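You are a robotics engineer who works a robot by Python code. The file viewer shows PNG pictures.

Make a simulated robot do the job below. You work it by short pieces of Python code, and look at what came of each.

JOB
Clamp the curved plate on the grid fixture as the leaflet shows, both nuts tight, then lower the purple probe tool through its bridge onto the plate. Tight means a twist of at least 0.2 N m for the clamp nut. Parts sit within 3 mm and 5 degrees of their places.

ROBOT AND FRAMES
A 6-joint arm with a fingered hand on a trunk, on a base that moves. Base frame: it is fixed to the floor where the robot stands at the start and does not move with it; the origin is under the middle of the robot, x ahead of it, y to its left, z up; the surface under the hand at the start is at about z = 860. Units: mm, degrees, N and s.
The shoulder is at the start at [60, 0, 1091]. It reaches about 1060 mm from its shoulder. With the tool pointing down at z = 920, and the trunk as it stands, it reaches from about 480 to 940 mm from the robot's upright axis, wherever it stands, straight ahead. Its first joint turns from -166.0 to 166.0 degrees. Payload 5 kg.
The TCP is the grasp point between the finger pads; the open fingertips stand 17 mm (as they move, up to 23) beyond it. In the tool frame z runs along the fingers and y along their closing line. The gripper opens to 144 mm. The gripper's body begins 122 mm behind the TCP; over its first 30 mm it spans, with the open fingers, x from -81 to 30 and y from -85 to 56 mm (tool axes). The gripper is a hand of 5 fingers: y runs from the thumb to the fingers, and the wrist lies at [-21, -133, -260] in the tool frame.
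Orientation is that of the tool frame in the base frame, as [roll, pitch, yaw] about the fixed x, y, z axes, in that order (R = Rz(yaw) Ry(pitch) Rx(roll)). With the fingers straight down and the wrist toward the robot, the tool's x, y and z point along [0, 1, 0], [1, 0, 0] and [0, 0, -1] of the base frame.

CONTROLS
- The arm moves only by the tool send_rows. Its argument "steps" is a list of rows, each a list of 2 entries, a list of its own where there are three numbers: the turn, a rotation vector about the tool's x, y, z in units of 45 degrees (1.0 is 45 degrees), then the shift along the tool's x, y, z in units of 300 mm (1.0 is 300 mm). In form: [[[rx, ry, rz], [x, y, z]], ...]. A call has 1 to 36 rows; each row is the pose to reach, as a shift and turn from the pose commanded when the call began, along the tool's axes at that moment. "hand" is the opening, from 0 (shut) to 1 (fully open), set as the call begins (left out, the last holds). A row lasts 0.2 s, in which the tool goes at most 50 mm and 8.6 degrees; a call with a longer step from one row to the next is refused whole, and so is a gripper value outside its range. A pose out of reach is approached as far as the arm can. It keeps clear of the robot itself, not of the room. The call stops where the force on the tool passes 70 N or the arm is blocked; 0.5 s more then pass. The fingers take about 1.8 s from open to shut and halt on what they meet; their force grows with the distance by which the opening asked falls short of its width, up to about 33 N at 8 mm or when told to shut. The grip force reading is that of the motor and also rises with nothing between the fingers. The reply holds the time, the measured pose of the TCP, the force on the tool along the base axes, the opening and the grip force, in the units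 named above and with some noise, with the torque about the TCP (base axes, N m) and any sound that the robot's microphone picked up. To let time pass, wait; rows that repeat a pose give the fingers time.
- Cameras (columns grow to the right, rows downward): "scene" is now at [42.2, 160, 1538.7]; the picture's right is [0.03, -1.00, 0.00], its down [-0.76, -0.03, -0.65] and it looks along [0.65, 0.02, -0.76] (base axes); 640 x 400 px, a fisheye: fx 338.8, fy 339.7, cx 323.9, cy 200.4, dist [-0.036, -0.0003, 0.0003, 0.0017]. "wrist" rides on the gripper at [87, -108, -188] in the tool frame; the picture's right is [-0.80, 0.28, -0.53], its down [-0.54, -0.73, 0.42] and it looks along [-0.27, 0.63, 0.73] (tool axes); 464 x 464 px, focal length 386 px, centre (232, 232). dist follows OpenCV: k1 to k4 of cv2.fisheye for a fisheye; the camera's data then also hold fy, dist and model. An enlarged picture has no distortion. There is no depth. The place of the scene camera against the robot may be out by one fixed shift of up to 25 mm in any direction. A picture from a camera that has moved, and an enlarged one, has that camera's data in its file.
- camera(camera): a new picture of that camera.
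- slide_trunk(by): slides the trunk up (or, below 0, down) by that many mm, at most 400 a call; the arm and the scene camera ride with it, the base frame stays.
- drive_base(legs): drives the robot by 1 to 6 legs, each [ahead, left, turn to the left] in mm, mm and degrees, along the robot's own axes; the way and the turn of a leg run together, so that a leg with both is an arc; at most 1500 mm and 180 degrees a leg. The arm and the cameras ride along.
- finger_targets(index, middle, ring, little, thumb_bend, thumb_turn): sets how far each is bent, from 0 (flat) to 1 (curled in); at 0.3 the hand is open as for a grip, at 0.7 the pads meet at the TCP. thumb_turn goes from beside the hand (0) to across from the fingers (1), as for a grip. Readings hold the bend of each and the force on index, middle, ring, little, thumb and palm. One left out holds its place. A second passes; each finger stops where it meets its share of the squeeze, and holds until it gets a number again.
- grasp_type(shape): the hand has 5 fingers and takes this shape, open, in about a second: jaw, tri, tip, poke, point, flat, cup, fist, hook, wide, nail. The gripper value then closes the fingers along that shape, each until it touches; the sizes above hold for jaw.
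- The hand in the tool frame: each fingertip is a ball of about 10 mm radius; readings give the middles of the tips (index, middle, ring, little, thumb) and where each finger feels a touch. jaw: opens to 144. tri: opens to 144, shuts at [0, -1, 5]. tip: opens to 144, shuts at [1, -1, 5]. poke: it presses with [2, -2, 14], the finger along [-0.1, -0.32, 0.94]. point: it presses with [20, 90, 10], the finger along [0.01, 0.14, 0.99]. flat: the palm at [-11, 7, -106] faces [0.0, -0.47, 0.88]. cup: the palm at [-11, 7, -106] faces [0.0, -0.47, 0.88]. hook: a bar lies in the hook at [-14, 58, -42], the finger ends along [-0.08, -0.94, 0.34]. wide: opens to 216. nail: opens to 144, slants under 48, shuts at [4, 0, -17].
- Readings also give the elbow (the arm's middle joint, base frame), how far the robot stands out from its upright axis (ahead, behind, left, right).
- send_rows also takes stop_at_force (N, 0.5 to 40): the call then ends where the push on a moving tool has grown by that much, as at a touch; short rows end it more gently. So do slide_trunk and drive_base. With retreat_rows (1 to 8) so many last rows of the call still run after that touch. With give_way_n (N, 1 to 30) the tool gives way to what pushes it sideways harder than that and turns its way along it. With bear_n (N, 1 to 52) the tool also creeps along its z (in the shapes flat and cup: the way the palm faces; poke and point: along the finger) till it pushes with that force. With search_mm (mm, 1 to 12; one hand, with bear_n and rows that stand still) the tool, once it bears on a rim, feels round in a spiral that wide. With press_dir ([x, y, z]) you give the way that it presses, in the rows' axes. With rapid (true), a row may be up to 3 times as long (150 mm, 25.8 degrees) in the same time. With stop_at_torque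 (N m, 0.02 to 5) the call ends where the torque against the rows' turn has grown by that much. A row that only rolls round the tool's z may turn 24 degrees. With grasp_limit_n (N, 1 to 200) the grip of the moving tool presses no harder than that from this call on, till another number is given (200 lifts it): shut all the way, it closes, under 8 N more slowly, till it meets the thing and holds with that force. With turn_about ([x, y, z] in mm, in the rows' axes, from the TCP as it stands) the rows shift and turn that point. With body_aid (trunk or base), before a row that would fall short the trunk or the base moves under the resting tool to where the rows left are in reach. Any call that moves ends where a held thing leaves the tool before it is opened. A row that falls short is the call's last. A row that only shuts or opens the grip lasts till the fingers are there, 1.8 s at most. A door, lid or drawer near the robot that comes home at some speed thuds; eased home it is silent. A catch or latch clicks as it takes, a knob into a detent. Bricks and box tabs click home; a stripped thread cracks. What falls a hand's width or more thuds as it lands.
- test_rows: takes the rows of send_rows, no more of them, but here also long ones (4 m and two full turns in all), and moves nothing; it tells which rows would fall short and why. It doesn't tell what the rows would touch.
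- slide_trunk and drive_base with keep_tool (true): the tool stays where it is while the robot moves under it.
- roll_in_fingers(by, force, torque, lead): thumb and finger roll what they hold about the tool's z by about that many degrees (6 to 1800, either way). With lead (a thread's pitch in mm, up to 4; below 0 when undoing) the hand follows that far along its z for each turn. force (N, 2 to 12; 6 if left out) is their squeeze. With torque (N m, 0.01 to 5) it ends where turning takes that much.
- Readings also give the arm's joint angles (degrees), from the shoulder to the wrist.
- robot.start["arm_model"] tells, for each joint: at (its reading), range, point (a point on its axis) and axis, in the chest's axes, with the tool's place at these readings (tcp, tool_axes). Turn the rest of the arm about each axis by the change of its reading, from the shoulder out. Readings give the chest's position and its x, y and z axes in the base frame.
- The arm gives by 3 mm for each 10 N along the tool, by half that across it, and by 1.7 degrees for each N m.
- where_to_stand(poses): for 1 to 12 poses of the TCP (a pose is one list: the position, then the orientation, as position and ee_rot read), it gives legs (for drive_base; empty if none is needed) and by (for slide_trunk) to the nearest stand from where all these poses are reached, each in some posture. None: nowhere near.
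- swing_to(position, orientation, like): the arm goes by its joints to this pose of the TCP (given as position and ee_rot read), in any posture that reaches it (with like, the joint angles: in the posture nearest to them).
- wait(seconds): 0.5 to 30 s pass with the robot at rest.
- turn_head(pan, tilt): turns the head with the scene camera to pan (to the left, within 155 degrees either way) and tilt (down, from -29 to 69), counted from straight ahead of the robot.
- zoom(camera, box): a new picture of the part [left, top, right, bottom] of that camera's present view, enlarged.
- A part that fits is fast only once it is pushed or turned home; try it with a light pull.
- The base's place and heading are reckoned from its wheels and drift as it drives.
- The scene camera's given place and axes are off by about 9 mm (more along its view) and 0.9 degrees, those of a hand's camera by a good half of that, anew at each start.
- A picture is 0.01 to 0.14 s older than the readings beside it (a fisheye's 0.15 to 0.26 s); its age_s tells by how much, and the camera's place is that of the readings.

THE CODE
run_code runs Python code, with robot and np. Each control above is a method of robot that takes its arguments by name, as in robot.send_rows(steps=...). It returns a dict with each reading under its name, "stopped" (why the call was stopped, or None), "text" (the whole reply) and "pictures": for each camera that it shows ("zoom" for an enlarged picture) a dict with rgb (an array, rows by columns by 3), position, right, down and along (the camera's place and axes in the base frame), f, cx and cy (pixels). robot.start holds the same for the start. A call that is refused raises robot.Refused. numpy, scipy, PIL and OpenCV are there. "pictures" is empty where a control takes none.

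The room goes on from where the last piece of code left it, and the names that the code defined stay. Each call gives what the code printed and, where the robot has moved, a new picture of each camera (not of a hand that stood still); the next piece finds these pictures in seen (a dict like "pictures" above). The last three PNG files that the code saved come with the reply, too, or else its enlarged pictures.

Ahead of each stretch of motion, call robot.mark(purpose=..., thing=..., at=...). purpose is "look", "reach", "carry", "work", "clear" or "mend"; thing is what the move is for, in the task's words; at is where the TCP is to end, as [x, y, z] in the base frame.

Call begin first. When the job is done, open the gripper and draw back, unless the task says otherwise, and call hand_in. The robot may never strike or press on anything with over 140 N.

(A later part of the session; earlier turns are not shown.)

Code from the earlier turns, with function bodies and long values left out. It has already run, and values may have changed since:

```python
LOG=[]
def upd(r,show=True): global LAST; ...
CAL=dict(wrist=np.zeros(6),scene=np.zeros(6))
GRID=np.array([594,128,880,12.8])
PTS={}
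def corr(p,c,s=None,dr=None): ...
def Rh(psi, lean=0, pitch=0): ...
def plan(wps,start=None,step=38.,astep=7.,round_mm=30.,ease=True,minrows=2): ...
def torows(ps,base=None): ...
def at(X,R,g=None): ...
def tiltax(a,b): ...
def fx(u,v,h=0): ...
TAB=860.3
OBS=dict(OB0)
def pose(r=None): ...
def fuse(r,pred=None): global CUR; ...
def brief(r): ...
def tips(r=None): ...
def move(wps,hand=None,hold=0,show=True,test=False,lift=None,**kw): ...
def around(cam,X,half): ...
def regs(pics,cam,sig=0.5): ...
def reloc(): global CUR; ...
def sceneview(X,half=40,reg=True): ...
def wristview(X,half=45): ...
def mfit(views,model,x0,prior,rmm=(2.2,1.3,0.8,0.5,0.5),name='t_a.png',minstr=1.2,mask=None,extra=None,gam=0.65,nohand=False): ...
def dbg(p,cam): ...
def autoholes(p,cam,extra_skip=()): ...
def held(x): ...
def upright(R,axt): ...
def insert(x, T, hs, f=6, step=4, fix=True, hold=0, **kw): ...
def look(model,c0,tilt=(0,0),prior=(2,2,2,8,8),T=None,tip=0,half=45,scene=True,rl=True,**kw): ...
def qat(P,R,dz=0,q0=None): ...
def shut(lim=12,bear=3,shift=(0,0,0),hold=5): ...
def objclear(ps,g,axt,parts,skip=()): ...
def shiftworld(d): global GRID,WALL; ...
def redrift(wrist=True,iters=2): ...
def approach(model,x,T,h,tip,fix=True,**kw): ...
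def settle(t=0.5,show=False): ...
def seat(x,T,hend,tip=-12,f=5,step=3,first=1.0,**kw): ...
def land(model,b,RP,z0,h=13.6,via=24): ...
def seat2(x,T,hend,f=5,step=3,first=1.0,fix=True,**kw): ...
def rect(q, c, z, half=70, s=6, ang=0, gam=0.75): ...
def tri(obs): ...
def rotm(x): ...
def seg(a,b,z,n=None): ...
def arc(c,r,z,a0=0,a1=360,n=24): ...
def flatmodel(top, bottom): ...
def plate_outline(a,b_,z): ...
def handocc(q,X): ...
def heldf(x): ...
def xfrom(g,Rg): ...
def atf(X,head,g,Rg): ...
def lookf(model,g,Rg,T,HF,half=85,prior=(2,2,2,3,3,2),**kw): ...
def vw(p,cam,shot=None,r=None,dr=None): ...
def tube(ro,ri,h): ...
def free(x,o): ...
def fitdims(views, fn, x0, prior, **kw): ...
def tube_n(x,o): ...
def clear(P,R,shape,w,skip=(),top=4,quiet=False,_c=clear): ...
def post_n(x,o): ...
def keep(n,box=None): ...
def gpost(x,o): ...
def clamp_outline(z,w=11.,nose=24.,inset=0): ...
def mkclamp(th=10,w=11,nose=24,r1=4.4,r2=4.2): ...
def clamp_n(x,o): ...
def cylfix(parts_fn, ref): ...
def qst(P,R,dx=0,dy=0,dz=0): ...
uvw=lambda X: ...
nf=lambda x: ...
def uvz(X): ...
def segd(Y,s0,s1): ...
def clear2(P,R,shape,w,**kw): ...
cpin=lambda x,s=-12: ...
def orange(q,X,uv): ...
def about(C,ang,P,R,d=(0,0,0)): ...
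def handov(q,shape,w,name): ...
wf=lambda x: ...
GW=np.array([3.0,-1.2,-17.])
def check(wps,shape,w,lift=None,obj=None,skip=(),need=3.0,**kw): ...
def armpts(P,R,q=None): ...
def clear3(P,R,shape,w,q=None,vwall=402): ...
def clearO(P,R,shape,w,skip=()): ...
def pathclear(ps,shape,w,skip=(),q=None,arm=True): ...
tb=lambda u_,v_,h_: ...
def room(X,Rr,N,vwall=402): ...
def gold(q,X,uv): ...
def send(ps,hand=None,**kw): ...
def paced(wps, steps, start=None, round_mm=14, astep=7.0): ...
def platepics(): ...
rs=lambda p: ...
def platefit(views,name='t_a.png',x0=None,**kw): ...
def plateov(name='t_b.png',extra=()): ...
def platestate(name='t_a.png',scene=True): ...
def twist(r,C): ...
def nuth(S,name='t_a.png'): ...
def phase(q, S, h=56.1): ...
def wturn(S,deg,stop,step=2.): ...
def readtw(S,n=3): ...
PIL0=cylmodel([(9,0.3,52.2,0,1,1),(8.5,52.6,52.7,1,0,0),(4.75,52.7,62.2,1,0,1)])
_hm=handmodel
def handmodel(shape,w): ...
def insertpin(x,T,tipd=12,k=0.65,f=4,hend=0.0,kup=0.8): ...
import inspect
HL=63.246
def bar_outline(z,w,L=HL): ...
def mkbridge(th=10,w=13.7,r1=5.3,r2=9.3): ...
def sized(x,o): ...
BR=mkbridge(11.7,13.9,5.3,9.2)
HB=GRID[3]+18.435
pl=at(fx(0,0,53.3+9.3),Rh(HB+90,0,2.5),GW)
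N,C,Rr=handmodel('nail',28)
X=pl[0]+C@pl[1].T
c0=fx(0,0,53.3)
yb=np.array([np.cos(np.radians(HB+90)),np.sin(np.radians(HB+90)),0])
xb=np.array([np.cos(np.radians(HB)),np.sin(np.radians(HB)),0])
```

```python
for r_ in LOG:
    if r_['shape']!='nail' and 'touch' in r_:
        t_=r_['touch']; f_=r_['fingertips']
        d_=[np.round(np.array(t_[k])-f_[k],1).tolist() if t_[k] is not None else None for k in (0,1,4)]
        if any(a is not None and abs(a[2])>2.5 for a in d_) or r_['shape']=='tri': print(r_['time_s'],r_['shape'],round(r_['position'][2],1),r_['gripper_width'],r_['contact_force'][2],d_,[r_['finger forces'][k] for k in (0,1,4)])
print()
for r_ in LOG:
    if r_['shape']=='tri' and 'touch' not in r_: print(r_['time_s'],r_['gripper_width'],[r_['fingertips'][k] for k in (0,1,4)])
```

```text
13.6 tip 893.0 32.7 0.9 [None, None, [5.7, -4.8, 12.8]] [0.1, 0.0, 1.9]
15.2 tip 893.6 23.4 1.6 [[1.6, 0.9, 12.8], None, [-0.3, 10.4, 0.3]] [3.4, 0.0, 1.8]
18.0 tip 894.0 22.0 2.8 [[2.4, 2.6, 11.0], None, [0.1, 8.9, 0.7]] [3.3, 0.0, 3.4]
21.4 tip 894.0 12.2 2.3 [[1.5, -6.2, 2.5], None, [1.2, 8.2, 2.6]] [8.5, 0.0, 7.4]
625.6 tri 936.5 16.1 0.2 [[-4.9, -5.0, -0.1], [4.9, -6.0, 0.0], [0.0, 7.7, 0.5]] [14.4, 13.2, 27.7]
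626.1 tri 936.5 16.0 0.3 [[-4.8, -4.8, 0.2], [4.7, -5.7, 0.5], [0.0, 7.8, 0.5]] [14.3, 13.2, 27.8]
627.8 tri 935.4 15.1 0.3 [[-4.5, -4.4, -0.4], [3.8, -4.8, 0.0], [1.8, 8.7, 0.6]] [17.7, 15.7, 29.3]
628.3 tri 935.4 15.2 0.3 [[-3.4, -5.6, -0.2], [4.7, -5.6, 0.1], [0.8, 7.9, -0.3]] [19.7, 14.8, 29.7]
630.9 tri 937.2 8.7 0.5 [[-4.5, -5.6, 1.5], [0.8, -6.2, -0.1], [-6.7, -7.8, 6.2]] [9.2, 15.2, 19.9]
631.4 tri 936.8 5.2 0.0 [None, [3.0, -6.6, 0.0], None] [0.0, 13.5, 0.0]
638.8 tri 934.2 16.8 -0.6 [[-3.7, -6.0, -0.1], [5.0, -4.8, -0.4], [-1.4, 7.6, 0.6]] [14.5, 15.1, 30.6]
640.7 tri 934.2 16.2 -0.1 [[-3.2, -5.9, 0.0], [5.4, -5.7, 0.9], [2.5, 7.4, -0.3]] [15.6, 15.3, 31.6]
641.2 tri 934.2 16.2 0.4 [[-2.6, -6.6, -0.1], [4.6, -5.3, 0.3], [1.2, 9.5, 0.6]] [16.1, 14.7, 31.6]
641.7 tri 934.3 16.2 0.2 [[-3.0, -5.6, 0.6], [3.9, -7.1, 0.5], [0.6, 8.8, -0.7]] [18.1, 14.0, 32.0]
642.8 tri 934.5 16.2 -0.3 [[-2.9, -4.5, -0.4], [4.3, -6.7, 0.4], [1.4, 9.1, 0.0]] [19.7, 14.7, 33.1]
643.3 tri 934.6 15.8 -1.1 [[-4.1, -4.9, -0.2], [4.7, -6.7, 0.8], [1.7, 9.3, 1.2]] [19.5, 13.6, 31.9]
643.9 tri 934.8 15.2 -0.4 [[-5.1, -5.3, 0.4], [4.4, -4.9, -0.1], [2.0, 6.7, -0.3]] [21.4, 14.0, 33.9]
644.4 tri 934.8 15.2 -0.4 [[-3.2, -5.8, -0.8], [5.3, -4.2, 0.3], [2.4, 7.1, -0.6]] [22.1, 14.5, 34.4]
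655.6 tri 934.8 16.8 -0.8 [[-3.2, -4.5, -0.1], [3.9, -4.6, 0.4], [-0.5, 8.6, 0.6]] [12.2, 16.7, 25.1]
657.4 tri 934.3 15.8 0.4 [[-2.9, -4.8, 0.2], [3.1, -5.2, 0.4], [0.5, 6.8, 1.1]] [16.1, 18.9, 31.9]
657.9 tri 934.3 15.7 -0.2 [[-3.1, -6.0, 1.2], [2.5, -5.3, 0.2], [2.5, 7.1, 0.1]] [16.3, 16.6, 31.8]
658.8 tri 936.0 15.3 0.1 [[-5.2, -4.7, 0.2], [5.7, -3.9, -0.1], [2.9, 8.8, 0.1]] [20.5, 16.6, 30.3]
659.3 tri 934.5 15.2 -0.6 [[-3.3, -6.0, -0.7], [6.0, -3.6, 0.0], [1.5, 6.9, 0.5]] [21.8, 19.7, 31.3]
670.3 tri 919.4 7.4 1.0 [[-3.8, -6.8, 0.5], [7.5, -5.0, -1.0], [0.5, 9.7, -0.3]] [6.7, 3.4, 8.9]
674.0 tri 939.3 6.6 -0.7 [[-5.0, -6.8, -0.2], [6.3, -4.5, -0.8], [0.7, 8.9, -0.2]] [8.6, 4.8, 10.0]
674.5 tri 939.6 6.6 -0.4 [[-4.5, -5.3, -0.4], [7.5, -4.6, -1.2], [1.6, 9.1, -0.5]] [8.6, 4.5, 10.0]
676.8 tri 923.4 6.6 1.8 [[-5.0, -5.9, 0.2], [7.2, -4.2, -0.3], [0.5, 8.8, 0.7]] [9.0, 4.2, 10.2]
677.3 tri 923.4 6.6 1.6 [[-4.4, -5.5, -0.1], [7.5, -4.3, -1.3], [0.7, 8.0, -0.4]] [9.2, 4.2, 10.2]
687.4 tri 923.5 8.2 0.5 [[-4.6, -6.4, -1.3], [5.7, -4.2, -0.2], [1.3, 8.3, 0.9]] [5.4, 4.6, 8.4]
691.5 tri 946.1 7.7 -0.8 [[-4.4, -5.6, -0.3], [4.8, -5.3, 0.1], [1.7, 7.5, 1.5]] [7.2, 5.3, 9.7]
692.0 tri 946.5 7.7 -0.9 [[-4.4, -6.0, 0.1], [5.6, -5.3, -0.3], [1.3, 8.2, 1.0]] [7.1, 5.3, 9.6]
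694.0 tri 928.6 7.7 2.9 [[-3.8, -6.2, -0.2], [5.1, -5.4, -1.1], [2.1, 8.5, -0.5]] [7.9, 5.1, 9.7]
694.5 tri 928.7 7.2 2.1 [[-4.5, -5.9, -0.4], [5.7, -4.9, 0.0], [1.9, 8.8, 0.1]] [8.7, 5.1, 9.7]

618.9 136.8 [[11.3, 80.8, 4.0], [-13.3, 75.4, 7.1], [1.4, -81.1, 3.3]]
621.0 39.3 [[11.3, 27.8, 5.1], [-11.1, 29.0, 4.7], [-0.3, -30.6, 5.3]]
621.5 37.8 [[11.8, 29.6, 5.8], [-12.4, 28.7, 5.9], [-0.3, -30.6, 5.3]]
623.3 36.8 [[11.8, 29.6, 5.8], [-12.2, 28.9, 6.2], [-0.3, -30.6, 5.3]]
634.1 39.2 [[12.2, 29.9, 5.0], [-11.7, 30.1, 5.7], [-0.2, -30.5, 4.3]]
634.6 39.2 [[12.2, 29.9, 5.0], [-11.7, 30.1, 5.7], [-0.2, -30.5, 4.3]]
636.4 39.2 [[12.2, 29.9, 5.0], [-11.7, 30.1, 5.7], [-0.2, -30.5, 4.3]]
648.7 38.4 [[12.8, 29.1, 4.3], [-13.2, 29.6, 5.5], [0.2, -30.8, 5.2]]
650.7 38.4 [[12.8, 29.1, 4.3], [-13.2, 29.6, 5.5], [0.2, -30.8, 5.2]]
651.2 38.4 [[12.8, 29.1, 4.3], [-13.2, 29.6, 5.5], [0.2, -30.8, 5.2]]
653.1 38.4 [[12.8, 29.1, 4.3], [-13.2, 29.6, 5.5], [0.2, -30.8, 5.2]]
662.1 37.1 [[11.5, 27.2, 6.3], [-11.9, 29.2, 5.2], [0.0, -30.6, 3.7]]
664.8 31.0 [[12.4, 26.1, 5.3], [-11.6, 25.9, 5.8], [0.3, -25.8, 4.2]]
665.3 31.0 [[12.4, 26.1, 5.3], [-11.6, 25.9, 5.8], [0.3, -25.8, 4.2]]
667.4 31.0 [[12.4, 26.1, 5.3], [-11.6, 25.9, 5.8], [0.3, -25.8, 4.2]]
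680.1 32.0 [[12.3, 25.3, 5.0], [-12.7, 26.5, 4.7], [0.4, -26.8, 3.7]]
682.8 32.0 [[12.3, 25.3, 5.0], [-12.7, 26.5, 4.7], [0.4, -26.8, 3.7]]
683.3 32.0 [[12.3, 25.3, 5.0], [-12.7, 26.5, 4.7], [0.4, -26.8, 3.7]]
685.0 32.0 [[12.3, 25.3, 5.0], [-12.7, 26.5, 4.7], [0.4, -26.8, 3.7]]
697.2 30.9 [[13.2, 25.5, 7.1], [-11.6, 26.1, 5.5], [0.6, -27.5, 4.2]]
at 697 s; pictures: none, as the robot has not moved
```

```python
G=np.array([0.2,0.6,5.2])
pk=at(np.r_[PTS['bridge'][:2],TAB+12.8],Rh(103.2,0,1),G); pl=at(fx(0,0,53.3+12.8),Rh(HB+90,0,1),G); plh=(pl[0]+[0,0,30],pl[1]); pkh=(pk[0]+[0,0,90],pk[1])
for bx,by,dz in [(175,-60,0),(185,-50,0),(190,-30,0)]:
    d=(bx-71,by-178.6,dz); print((bx,by,dz),uvw([bx,by]).round(),qst(*pk,*d),qst(*pkh,*d),qst(*pl,*d),qst(*plh,*d))
for w in (22,38): print(clear2(*pk,'tri',w)[:3],clear2(*pkh,'tri',w)[:3],clear2(*pl,'tri',w)[:2],clearO(*pl,'tri',w))
P,R=pose(); ps=[(P+np.array([114,-229,0])*t,R) for t in np.linspace(0,1,40)]
print(pathclear(ps,'tri',31,arm=False)[:4])
```

```text
(175, -60, 0) [  90. -452.] [   3.   55.   41.   -3.  117. -146.    0.] [   3.   64.   12.  -18.  144. -151.    1.] [ -10.    4.  108.    3.  104. -152.    0.] [ -10.    2.  105.    0.  108. -152.    0.]
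(185, -50, 0) [  83. -440.] [   4.   52.   46.   -2.  115. -147.    0.] [   4.   55.   28.  -12.  134. -149.    0.] [  -9.    2.  110.    2.  104. -153.    0.] [  -9.    1.  107.   -0.  109. -153.    0.]
(190, -30, 0) [  64. -431.] [   6.   51.   47.   -3.  116. -149.    0.] [   6.   53.   31.  -13.  134. -152.    0.] [  -6.    1.  111.    1.  106. -156.    0.] [  -6.   -1.  108.   -2.  111. -156.    0.]
[(2.9, 'table', 'mid0'), (38.8, 'wall', 'palm0'), (54.9, 'gridfoot', 'idx1')] [(38.8, 'wall', 'palm0'), (49.8, 'grid', 'palm0'), (92.9, 'table', 'mid0')] [(75.4, 'table', 'mid0'), (116.4, 'grid', 'lit0')] (17.3, 'nutR', 'th0')
[(3.0, 'table', 'mid0'), (38.8, 'wall', 'palm0'), (48.2, 'gridfoot', 'idx0')] [(38.8, 'wall', 'palm0'), (49.8, 'grid', 'palm0'), (93.0, 'table', 'mid0')] [(75.5, 'table', 'mid0'), (116.4, 'grid', 'lit0')] (10.3, 'nutR', 'th0')
[(20.6, 'pilF', 'idx0', 2), (35.5, 'nutR', 'mid0', 8), (51.7, 'clampR', 'idx0', 18), (122.6, 'knutR', 'mid0', 36)]
at 697 s; pictures: none, as the robot has not moved
```

```python
robot.mark(purpose='reach',thing='bridge',at=[float(v_) for v_ in pk[0]])
r=upd(robot.drive_base(legs=[[114,-222,0]])); fuse(r); print(r['robot x, y, heading'],r['chest position'],r['stopped'])
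```

```text
t 699.2 pos [653.0, -132.8, 973.0] F [-0.2, 0.0, 0.1] T [-0.03, -0.02, 0.01] w 30.9 gf 0.1 ff [0.0, 0.0, 0.0, 0.0, 0.1, 0.1]
[184.2, -44.7, 0.1] [185.8, -42.8, 967.8] None
at 699 s; pictures: scene, wrist
```

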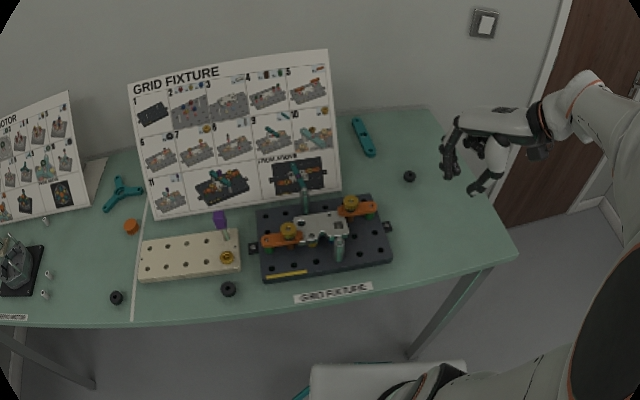

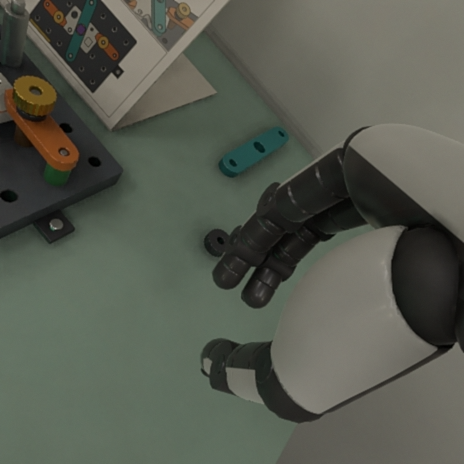

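```python
redrift(iters=3); HF=GRID[3]-90; HB=GRID[3]+18.435; print(GRID)
reloc()
c=np.r_[PTS['bridge'][:2],TAB]
qs=around('scene',fx(0,0),62); sS=regs([qs],'scene')
vb=[wristview(c,90),corr(around('scene',c,70),CAL['scene'],sS)]; vb[1]['cam']='scene'
xb0=mfit(vb,BR,np.r_[c,0,0,13.2],(4,4,1.5,.3,.3,2),rmm=(4,3,2.2,1.3,0.8,0.8),name='t_b.png')
PF=look(PIL0,fx(20,-60),T=fx(20,-60),half=80,rl=False,name='t_c.png') if 0 else None
for n,uv in (('F',(20,-60)),('B',(-20,60))):
    c=fx(*uv); v_=corr(around('scene',c+[0,0,30],45),CAL['scene'],sS); v_['cam']='scene'
    xp=mfit([v_],PIL0,np.r_[c+[0,0,0.6],0,0],(1,1,0.3,.5,.5),name=f't_p{n}.png',nohand=True); print(n,xp[:3]+60*tiltax(*xp[3:5])-c)
```

```text
drift [0. 0. 0.] holes [0, 0, 0, 0] [0. 0. 0. 0. 0. 0.] [0. 0. 0. 0. 0. 0.]
drift [0. 0. 0.] holes [0, 0, 0, 0] [0. 0. 0. 0. 0. 0.] [0. 0. 0. 0. 0. 0.]
drift [0. 0. 0.] holes [0, 0, 0, 0] [0. 0. 0. 0. 0. 0.] [0. 0. 0. 0. 0. 0.]
[595.39 128.63 879.53  12.89]
wrist holes 0 shot [0. 0. 0. 0. 0. 0.] rms None
  tool moved by [0. 0. 0.]
scene holes 0 shot [0. 0. 0. 0. 0. 0.] rms None
fit [902.89  35.3  861.7    0.23   0.14  13.25] +- [0.25 0.1  0.17 0.1  0.26 0.07] [(149, 0.24), (114, 0.75)]
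fit [541.11  95.87 880.08  -0.48   0.28] +- [0.23 0.08 0.29 0.17 0.12] [(110, 0.36)]
F [-0.75  0.41 60.54]
fit [648.02 163.13 880.    -0.42  -0.61] +- [0.29 0.1  0.29 0.19 0.13] [(96, 0.51)]
B [-1.83  0.98 60.46]
at 699 s; pictures: t_b.png, t_pF.png, t_pB.png
```

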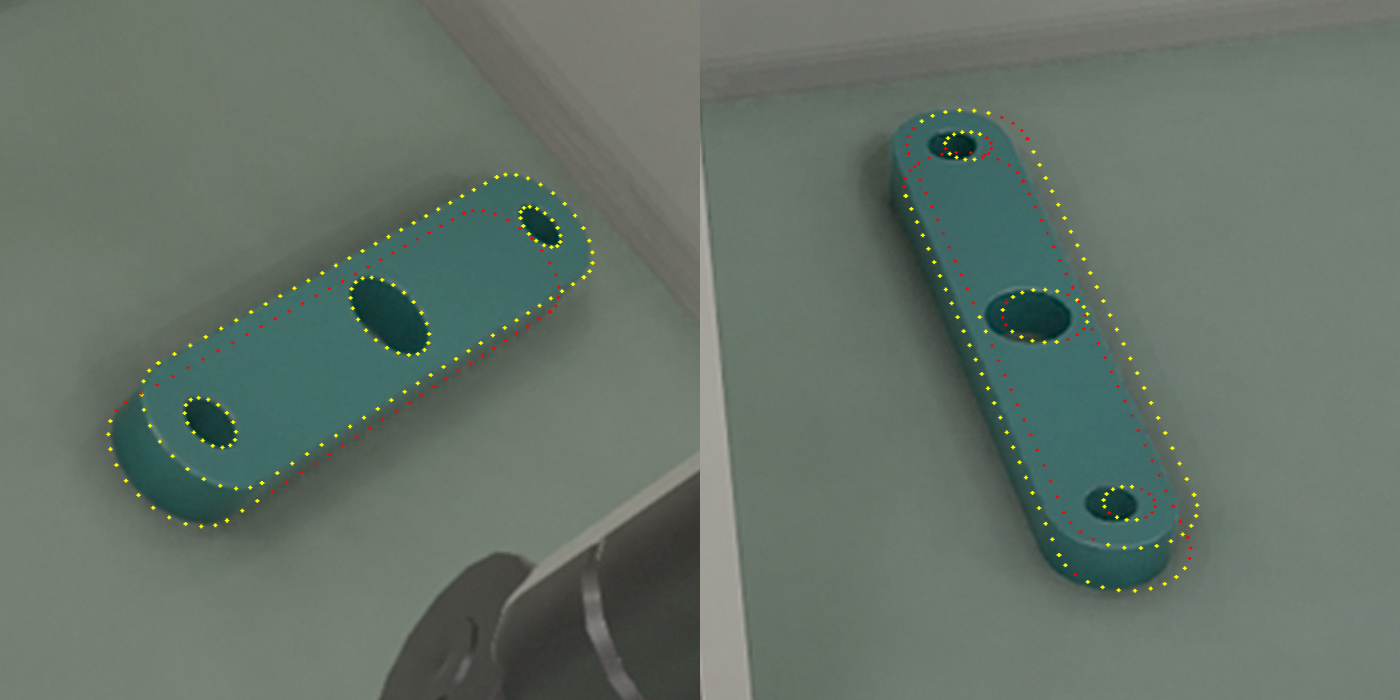

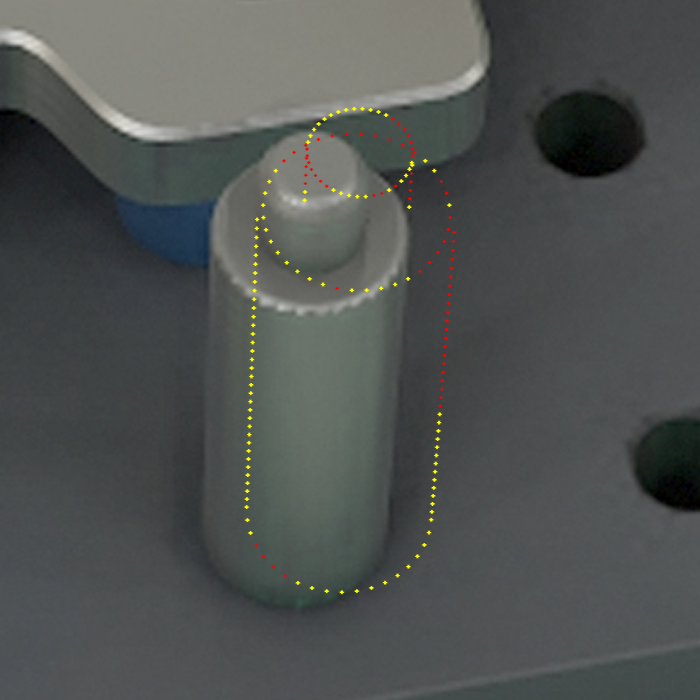

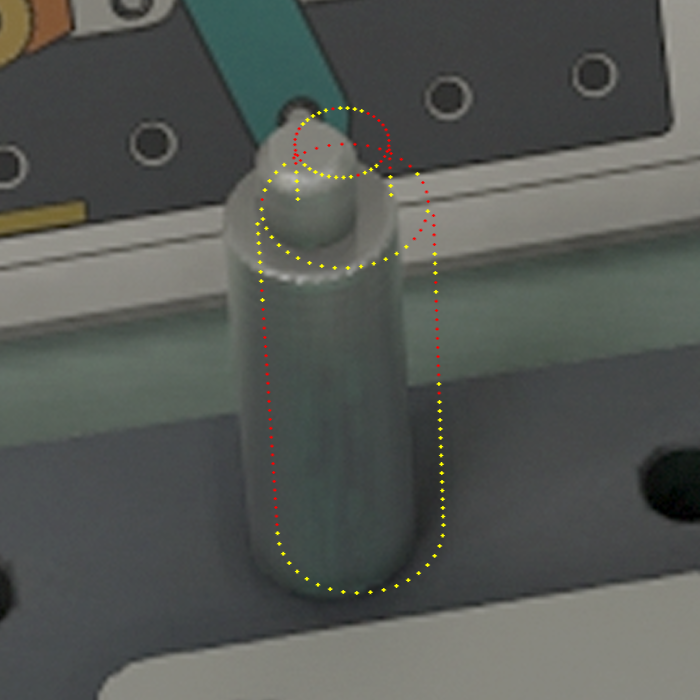

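```python
shiftworld([-2.5,5,0]); redrift(iters=3); HF=GRID[3]-90; HB=GRID[3]+18.435; print(GRID)
reloc()
c=np.r_[PTS['bridge'][:2],TAB]
qs=around('scene',fx(0,0),62); sS=regs([qs],'scene')
vb=[wristview(c,90),corr(around('scene',c,70),CAL['scene'],sS)]; vb[1]['cam']='scene'
xb0=mfit(vb,BR,np.r_[c,0,0,13.2],(4,4,1.5,.3,.3,2),rmm=(4,3,2.2,1.3,0.8,0.8),name='t_b.png'); print(xb0[:3]-c)
for n,uv in (('F',(20,-60)),('B',(-20,60))):
    c=fx(*uv); v_=corr(around('scene',c+[0,0,30],45),CAL['scene'],sS); v_['cam']='scene'
    xp=mfit([v_],PIL0,np.r_[c+[0,0,0.6],0,0],(1,1,0.3,.5,.5),name=f't_p{n}.png',nohand=True); print(n,xp[:3]+60*tiltax(*xp[3:5])-c)
```

```text
drift [0.62 0.05 0.12] holes [8, 0, 0, 0] [-0.01 -0.    0.24  0.02 -0.02 -0.  ] [0. 0. 0. 0. 0. 0.]
drift [-0.35 -0.02  0.01] holes [8, 0, 0, 0] [ 0.01  0.    0.08  0.02 -0.01 -0.  ] [0. 0. 0. 0. 0. 0.]
drift [-0.02 -0.08 -0.  ] holes [8, 0, 0, 0] [ 0.    0.    0.1   0.01 -0.01  0.  ] [0. 0. 0. 0. 0. 0.]
[593.14 133.58 879.53  13.01]
wrist holes 0 shot [0. 0. 0. 0. 0. 0.] rms None
  tool moved by [0. 0. 0.]
scene holes 8 shot [ 0.   -0.05  0.14  0.02 -0.    0.  ] rms 0.135
fit [909.75  38.49 856.49  -0.26  -0.23  13.35] +- [0.18 0.07 0.12 0.08 0.25 0.05] [(145, 0.24), (172, 0.24)]
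[ 5.99  0.57 -3.81]
fit [538.6  100.27 880.12   0.55   0.34] +- [0.2  0.05 0.29 0.12 0.08] [(167, 0.25)]
F [ 0.    0.04 60.58]
fit [647.85 166.4  880.14  -2.01  -0.24] +- [0.26 0.07 0.29 0.14 0.08] [(166, 0.26)]
B [-1.35 -0.42 60.57]
at 699 s; pictures: t_b.png, t_pF.png, t_pB.png
```

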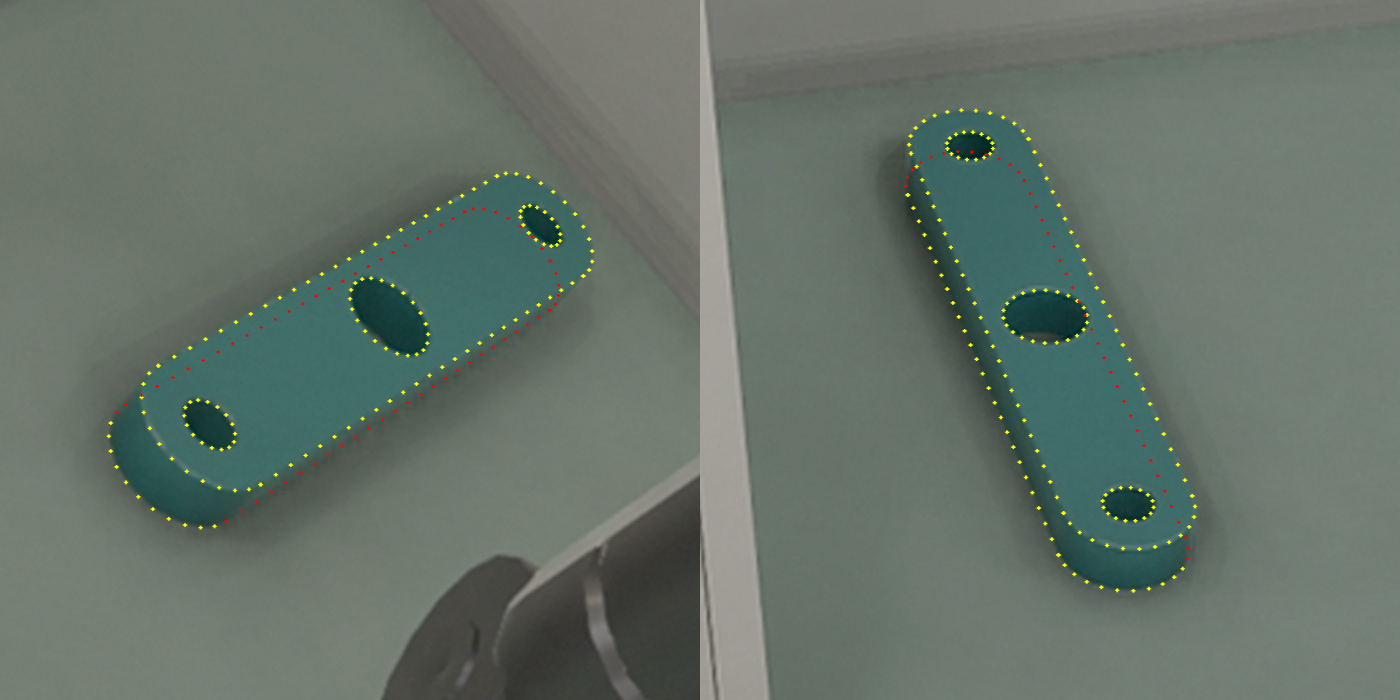

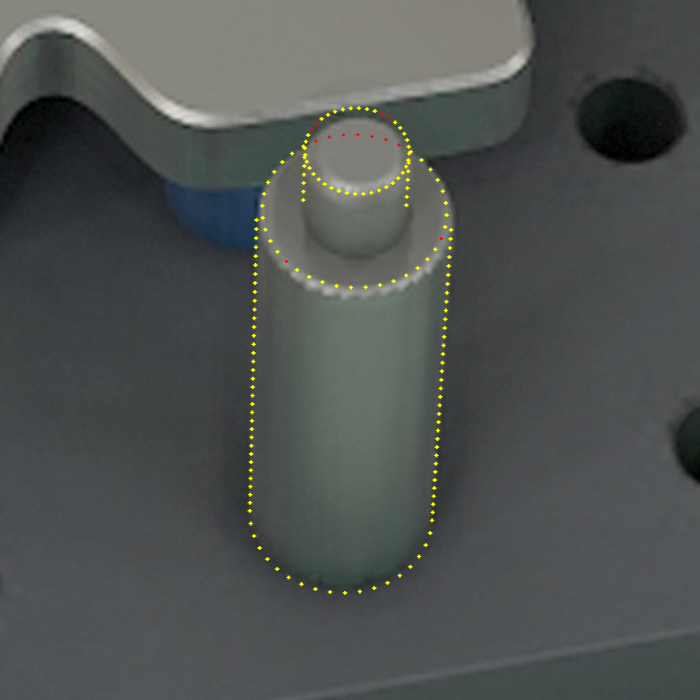

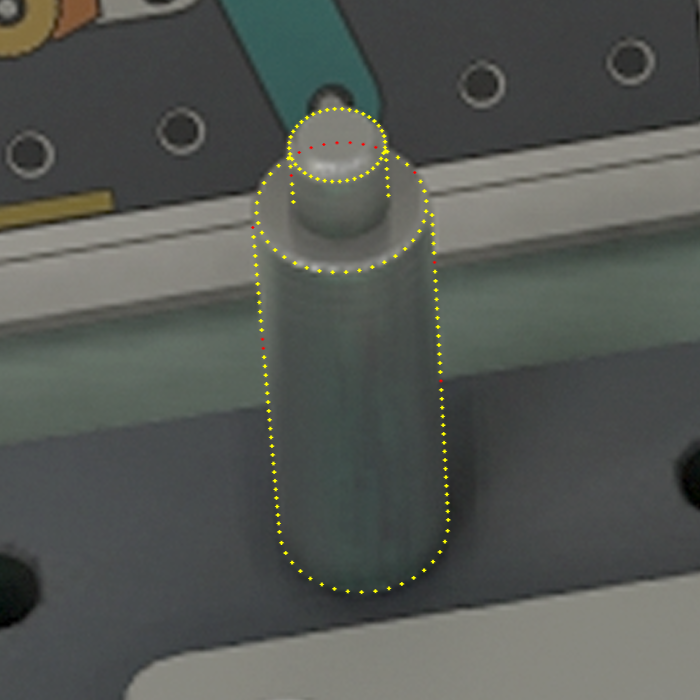

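```python
PTS['bridge']=np.r_[904.5,38.3,TAB]; hb0=13.3
pk=at(np.r_[PTS['bridge'][:2],TAB+12.8],Rh(hb0+90,0,1),G)
hv=(pk[0]+[0,0,24],pk[1]); w1=(pk[0]+[-40,-35,52],Rh(hb0+84,0,1))
ps=plan([w1,hv],step=8,astep=1.5,round_mm=40); o,Q=pathclear(ps,'tri',36); print(o[:5]); print(Q.min(0).round(),Q.max(0).round())
ps=plan([w1,hv],round_mm=40); t=robot.test_rows(steps=torows(ps))['text'].split('\n')[0]; print(len(ps),t)
if t.startswith('every row') and o[0][0]>8:
    r=move([w1,hv],round_mm=40,hand=0.26); settle()
    c=PTS['bridge']; vb=[wristview(c,95)]
    xb0=mfit(vb,BR,np.r_[c,0,0,hb0],(4,4,1.0,.5,.5,2),rmm=(4,3,2.2,1.3,0.8,0.5),name='t_a.png'); print(xb0[:3]-c); print(tips())
```

```text
[(17.9, 'bridge', 'idx0', 51), (27.0, 'table', 'mid0', 51), (36.0, 'wall', 'arm', 51), (50.3, 'knutR', 'th0', 29), (60.0, 'grid', 'idx1', 39)]
[   4.  -12.   43.   -4.   74. -147.    0.] [  32.   52.  121.   21.  119. -105.    0.]
13 every row is in reach
t 702.3 pos [905.3, 37.0, 901.6] F [0.4, -0.2, 0.4] T [-0.01, -0.01, -0.01] w 37.0 gf 0.1 ff [0.1, 0.0, 0.0, 0.0, 0.1, 0.0]
   rows 13 miss [ 0.22 -0.34 -0.34] [ 0.06 -0.04  0.  ] q [4.0, 51.8, 0.0, 43.2, -3.8, 118.8, -147.2]
fit [903.16  37.2  860.21  -0.02  -0.28  13.22] +- [0.12 0.21 0.33 0.37 0.32 0.21] [(92, 0.2)]
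[-1.34 -1.1  -0.09]
[[886.11  62.11 895.84]
 [910.57  66.4  897.75]
 [942.81  34.18 980.07]
 [957.68  37.31 988.48]
 [911.91   7.96 896.66]]
at 703 s; pictures: scene, wrist, t_a.png
```

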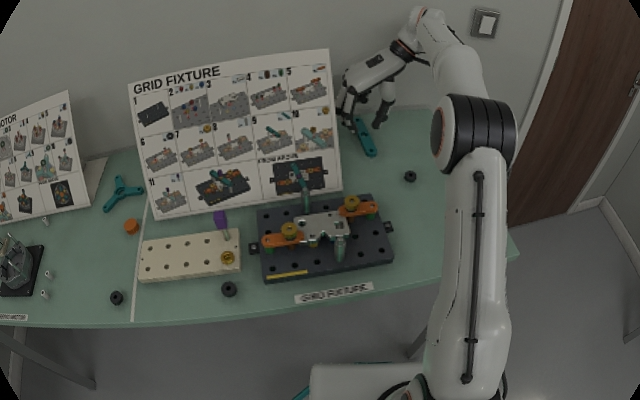

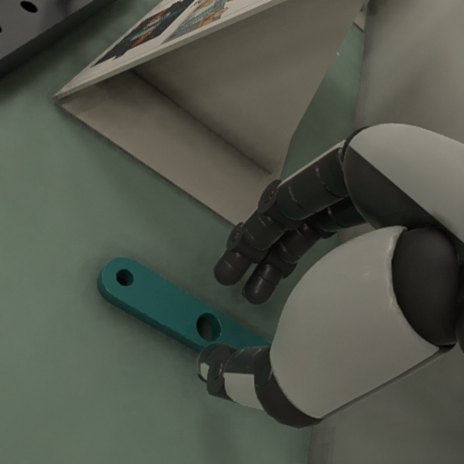

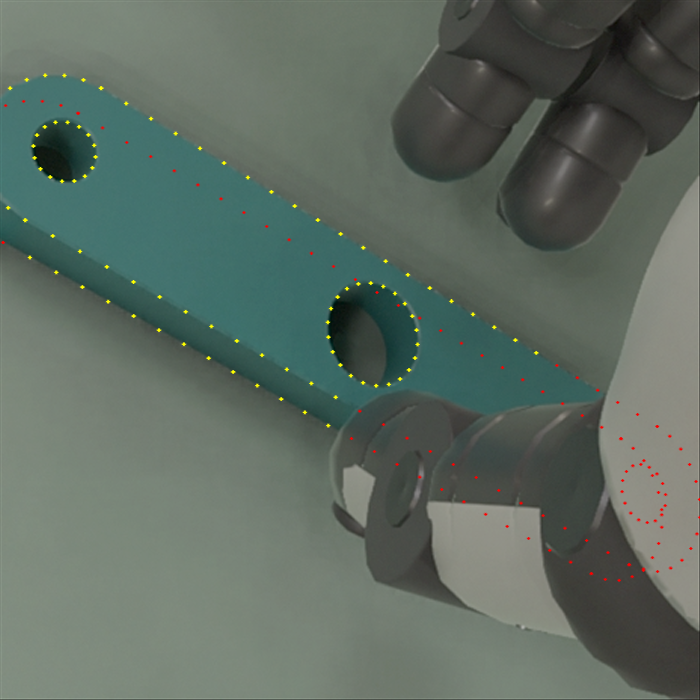

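```python
PTS['bridge']=np.r_[xb0[:2],TAB]; hb0=13.25
Rk=Rh(hb0+90,-1,1); pk=at(np.r_[PTS['bridge'][:2],TAB+11.6],Rk,G)
r=move([(pk[0]+[0,0,6],Rk),pk],step=7,round_mm=1,stop_at_force=3)
print(tips()[[0,1,4]])
```

```text
t 705.1 pos [904.0, 37.0, 878.0] F [0.3, 0.0, 1.8] T [-0.07, -0.01, 0.01] w 37.4 gf 0.1 ff [0.0, 0.0, 0.0, 0.1, 2.1, 0.0]
   | touch: [-, -, -, -, [4.2, -34.5, 17.0]]
   rows 6 miss [0.2  0.2  0.46] [-0.01  0.05 -0.02] q [3.8, 52.5, 0.0, 45.2, -3.3, 116.7, -146.7]
[[884.57  61.77 871.88]
 [909.07  66.05 873.3 ]
 [910.36   7.6  872.52]]
at 705 s; pictures: scene, wrist
```

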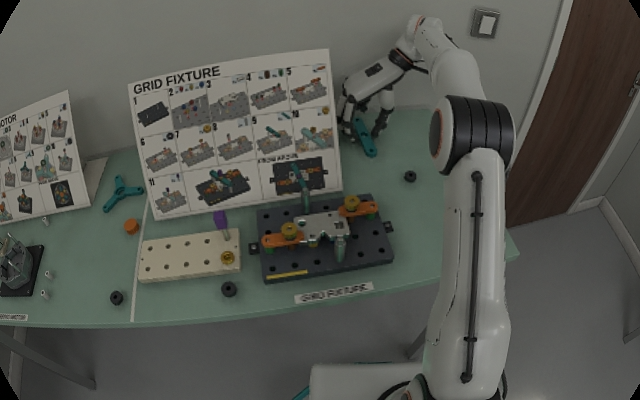

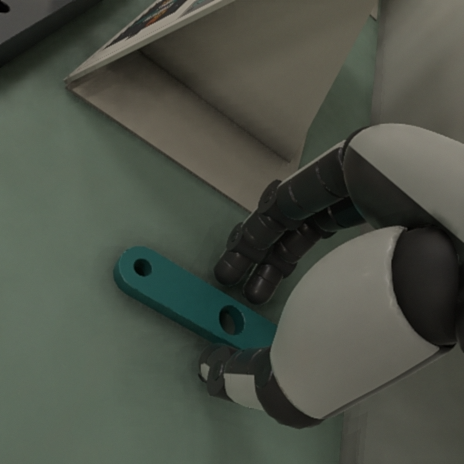

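```python
r=shut(lim=16,bear=2.5,hold=3); print(r['fingertips'])
if r['gripper_width']>15 and min(r['finger forces'][0],r['finger forces'][1],r['finger forces'][4])>2:
    OB_=[n for n in OBS if n.rstrip('_')=='bridge']; [OBS.pop(n) for n in OB_]
    robot.mark(purpose='carry',thing='bridge',at=[float(v_) for v_ in fx(0,0,71)])
    r=move([],lift=[1.5,4,7]); print(r['fingertips'])
    c=PTS['bridge']+[0,0,6]; xb1=mfit([wristview(c+[-25,-6,0],110)],BR,np.r_[c,0,0,hb0],(4,4,1.5,2,2,2),rmm=(3,2.2,1.3,0.8,0.5),name='t_a.png'); print(heldf(xb1)[0])
```

```text
t 707.0 pos [903.8, 37.4, 877.9] F [0.3, 0.3, 2.2] T [0.03, 0.0, -0.03] w 22.2 gf 16.0 ff [8.6, 6.8, 0.0, 0.0, 15.8, 0.0]
   | mean force: [0.2, -0.7, 1.61]
   | touch: [[11.6, 12.3, 6.1], [-11.4, 12.0, 6.0], -, -, [0.6, -15.6, 6.5]]
   rows 4 miss [0.   0.6  0.36] [ 0.06  0.17 -0.03] q [3.8, 52.5, 0.0, 45.3, -3.1, 116.7, -146.7]
[[13.0, 19.6, 5.1], [-12.2, 18.8, 4.8], [-34.9, -8.7, -90.6], [-52.1, -9.1, -98.3], [0.3, -23.8, 3.1]]
t 707.9 pos [903.8, 37.7, 881.8] F [0.1, 0.8, -0.6] T [0.0, 0.03, -0.02] w 21.6 gf 16.3 ff [7.9, 6.6, 0.0, 0.0, 14.2, 0.0]
   | touch: [[12.0, 11.8, 7.1], [-12.4, 11.4, 6.1], -, -, [0.0, -16.3, 5.4]]
   rows 3 miss [ 0.    0.15 -1.55] [ 0. -0. -0.] q [3.9, 52.4, 0.0, 44.7, -3.6, 117.5, -146.8]
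[[13.0, 19.6, 5.1], [-12.0, 19.9, 5.8], [-34.2, -6.0, -92.9], [-52.1, -6.9, -100.4], [0.3, -23.8, 3.1]]
fit [905.9   37.01 864.44  -1.16  -0.49  13.93] +- [0.13 0.23 0.31 0.48 0.41 0.29] [(91, 0.23)]
[-2.31 -1.37 18.85]
at 708 s; pictures: scene, wrist, t_a.png
```

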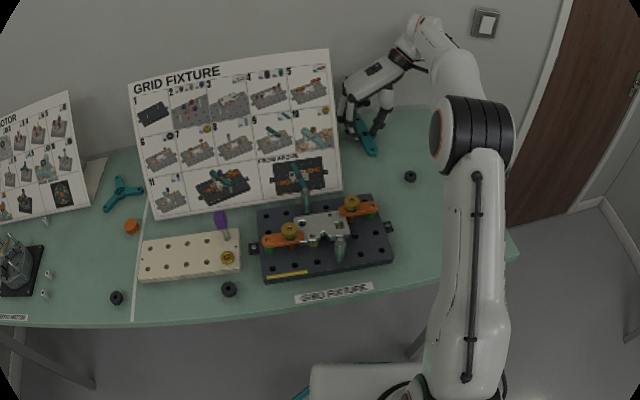

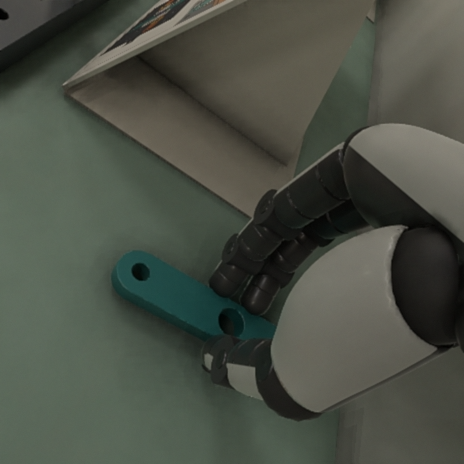

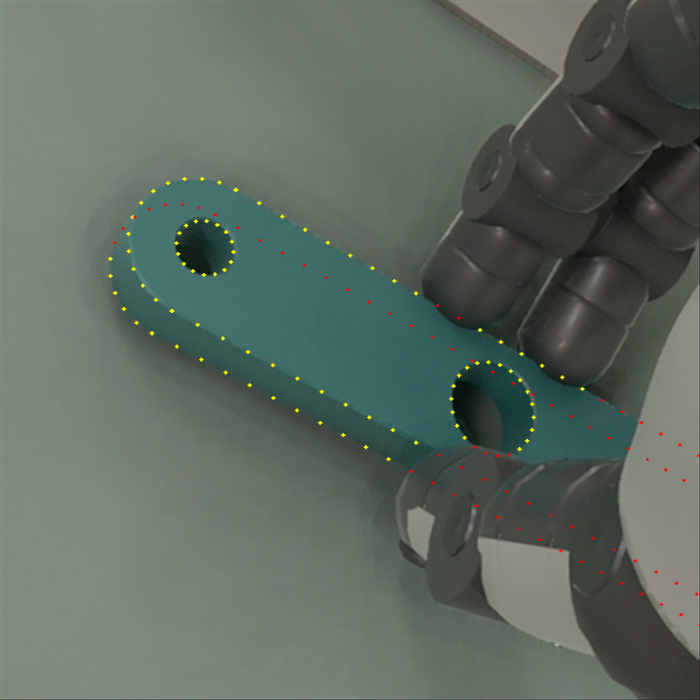

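```python
for k in range(2):
    r=settle(1.0,True); print(r['fingertips'][0],r['fingertips'][1],r['fingertips'][4])
    vb=[wristview(c+[-25,-6,0],110)]
    xb1=mfit(vb,BR,np.r_[c,0,0,hb0],(4,4,1.5,2,2,2),rmm=(3,2.2,1.3,0.8,0.5),name=None); print(heldf(xb1)[0])
v2=corr(around('scene',c,70),CAL['scene'],sS); v2['cam']='scene'
xb2=mfit([v2],BR,np.r_[xb1[:2],TAB+4.5,0,0,hb0],(4,4,.5,2,2,2),rmm=(3,2.2,1.3,0.8,0.5),name='t_a.png'); print(heldf(xb2)[0])
```

```text
t 708.9 pos [904.0, 37.7, 881.8] F [0.8, 0.7, -0.7] T [0.04, -0.02, -0.01] w 21.6 gf 15.8 ff [7.8, 6.6, 0.0, 0.0, 14.2, 0.0]
   | mean force: [-0.03, 0.02, -1.22]
   | touch: [[11.8, 11.5, 7.5], [-12.2, 11.4, 6.1], -, -, [-0.1, -16.2, 6.3]]
[13.0, 19.6, 5.1] [-12.0, 19.9, 5.8] [0.3, -23.8, 3.1]
fit [905.97  37.07 863.69  -1.01  -0.45  14.01] +- [0.13 0.23 0.31 0.48 0.42 0.29] [(91, 0.23)]
[-2.28 -1.37 18.82]
t 709.9 pos [904.0, 37.7, 881.7] F [1.3, -0.2, -1.7] T [-0.01, -0.02, 0.0] w 21.6 gf 16.3 ff [7.9, 6.6, 0.1, 0.0, 14.2, 0.1]
   | mean force: [-0.14, -0.33, -1.22]
   | touch: [[12.4, 11.9, 7.2], [-12.3, 13.0, 5.8], -, -, [0.2, -15.0, 6.2]]
[13.0, 19.6, 5.1] [-12.0, 19.9, 5.8] [0.3, -23.8, 3.1]
fit [905.99  37.13 863.26  -0.92  -0.41  14.11] +- [0.13 0.23 0.31 0.48 0.41 0.29] [(91, 0.22)]
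[-2.26 -1.35 18.81]
fit [905.39  36.65 864.69  -0.15  -1.02  14.46] +- [0.65 0.16 0.49 0.19 0.64 0.11] [(151, 0.25)]
[-1.54 -1.65 17.39]
at 710 s; pictures: scene, wrist, t_a.png
```

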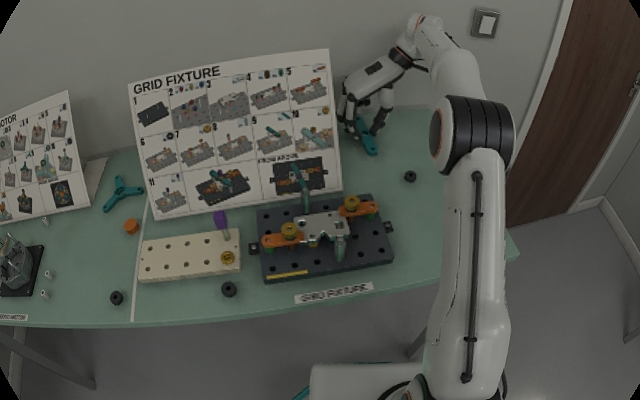

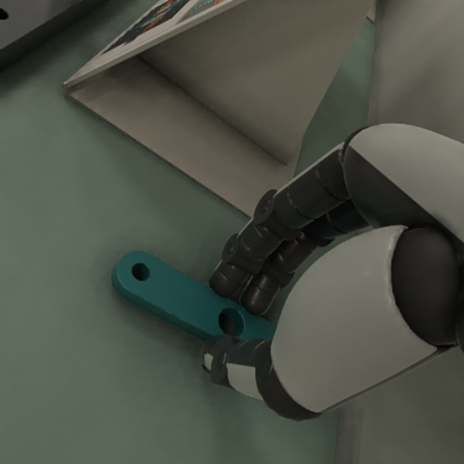

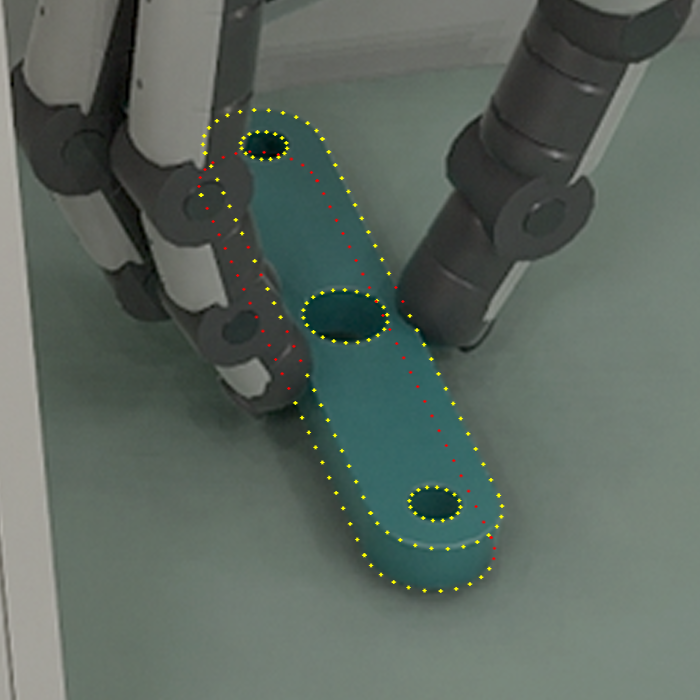

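```python
gB,RB=heldf(xb1); gB=0.6*gB+0.4*heldf(xb2)[0]
xm=xb1.copy(); xm[3:6]=[-0.3,-0.6,14.4]; RB=heldf(xm)[1]
def barclear(ps,g,Rg,skip=()):
    best=(1e9,)
    L=np.array([[a,b_,1] for a in np.linspace(-76,76,20) for b_ in (-13,0,13)])
    for k,(P_,R_) in enumerate(ps):
        X=P_+(g+L@Rg.T)@R_.T
        c_=[a for a in room(X,np.ones(len(X)),['bar']*len(X)) if a[1]!='table'][0]; best=min(best,(c_[0],c_[1],k))
        for n,(xy,r_,zt) in OBS.items():
            if n.rstrip('_') in skip: continue
            d=np.hypot(np.maximum(np.linalg.norm(X[:,:2]-xy,axis=1)-r_,0),np.maximum(X[:,2]-zt,0)).min()-1; best=min(best,(round(d,1),n,k))
    return best
hov=atf(fx(0,0,63.3+5),HB,gB,RB)
wp=[atf(tb(166,268,28),14.4,gB,RB),atf(tb(165,170,92),18,gB,RB),atf(tb(120,40,108),26,gB,RB),atf(fx(0,0,63.3+22),HB,gB,RB),hov]
ps=plan(wp,step=8,astep=1.5,round_mm=30); o,Q=pathclear(ps,'tri',22); print(o[:6],len(ps)); print(Q.min(0).round(),Q.max(0).round()); print(barclear(ps,gB,RB), barclear(ps[:-12],gB,RB))
ps=paced(wp,[6,14,24,30],round_mm=24); t=robot.test_rows(steps=torows(ps))['text'].split('\n')[0]; print(len(ps),t,barclear(ps,gB,RB))
```

```text
[(9.2, 'table', 'mid0', 0), (26.9, 'grid', 'mid1', 16), (27.3, 'nutR', 'th0', 55), (33.1, 'wall', 'arm', 0), (58.2, 'gridfoot', 'idx0', 0), (69.2, 'clampR', 'idx0', 28)] 56
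[ -10.    0.   45.   -8.  107. -161.    0.] [   6.   52.  108.    0.  119. -147.    0.]
(np.float64(5.0), 'pilB_', 55) (np.float64(30.6), 'nutR', 43)
17 every row is in reach (np.float64(5.0), 'pilB_', 16)
at 710 s; pictures: scene, wrist
```

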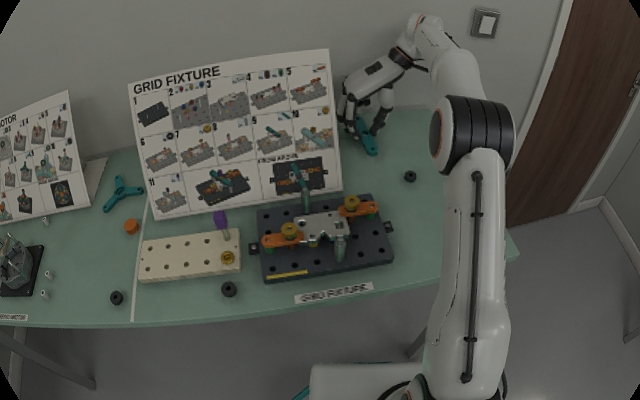

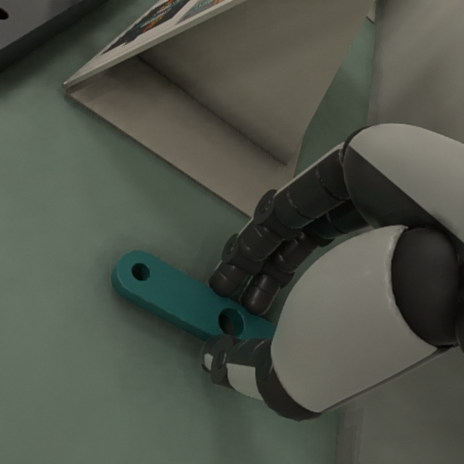

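```python
wp=[atf(tb(166,268,28),14.4,gB,RB),atf(tb(166,170,92),16,gB,RB),atf(tb(122,40,108),21,gB,RB),atf(fx(0,0,63.3+22),HB-1,gB,RB),hov]
ps=paced(wp,[6,14,24,30],round_mm=24); o,Q=pathclear(ps,'tri',22); print(o[:3],Q.min(0).round(),barclear(ps,gB,RB))
r=send(ps); settle(0.5,True)
TB=fx(0,0,53.3)
def lookb(prior=(2,2,2,2,2,2),name='t_a.png'):
    reloc(); x0=xfrom(gB,RB); vs=[wristview(x0[:3]-28*rotm(x0)[:,0],110),sceneview(x0[:3],70)]
    x=mfit(vs,BR,x0,prior,name=name); Rm=rotm(x)
    print('  off',x[:3]-TB,'tilt',x[3:5],'head',round(x[5]-HB,2),'in tool',heldf(x)[0])
    print('  front hole',x[:3]-HL*Rm[:,0]-fx(20,-60,53.3),'rear hole',x[:3]+HL*Rm[:,0]-fx(-20,60,53.3)); return x,vs
xb,vs=lookb()
```

```text
[(11.6, 'table', 'mid0', 0), (27.3, 'nutR', 'th0', 16), (28.4, 'grid', 'mid1', 5)] [ -10.    0.   45.   -5.  107. -156.    0.] (np.float64(5.0), 'pilB_', 16)
t 713.7 pos [590.7, 133.6, 967.0] F [0.2, 0.0, -1.0] T [0.03, -0.03, 0.0] w 20.8 gf 15.9 ff [7.4, 6.4, 0.0, 0.0, 13.5, 0.1]
   | touch: [[11.9, 11.3, 6.8], [-13.0, 11.4, 5.8], -, -, [-0.9, -17.5, 6.0]]
   rows 17 miss [-0.27 -0.18  0.43] [-0.11 -0.2  -0.06] q [-9.5, 0.5, 0.0, 108.6, 0.4, 106.2, -150.5]
t 714.2 pos [590.6, 133.6, 967.0] F [-0.5, 0.3, -1.7] T [0.02, 0.0, -0.05] w 20.8 gf 15.6 ff [7.4, 6.5, 0.0, 0.0, 13.6, 0.0]
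   | mean force: [0.2, -0.17, -1.1]
   | touch: [[11.5, 11.3, 6.6], [-13.2, 12.3, 6.4], -, -, [-1.2, -17.5, 5.1]]
wrist holes 4 shot [-0.19  0.86 -1.02  0.01  0.    0.02] rms 0.14
  tool moved by [-0.24  0.91 -0.99]
scene holes 8 shot [-0.49  0.53  0.54  0.09  0.04  0.06] rms 0.13
fit [593.28 133.9  947.68  -0.61   0.05  32.12] +- [0.06 0.07 0.09 0.2  0.29 0.06] [(93, 0.29), (121, 0.25)]
  off [ 0.15  0.32 14.85] tilt [-0.61  0.05] head 0.68 in tool [-2.48 -2.09 18.04]
  front hole [ 0.54 -0.31 14.31] rear hole [-0.25  0.96 15.39]
at 714 s; pictures: scene, wrist, t_a.png
```

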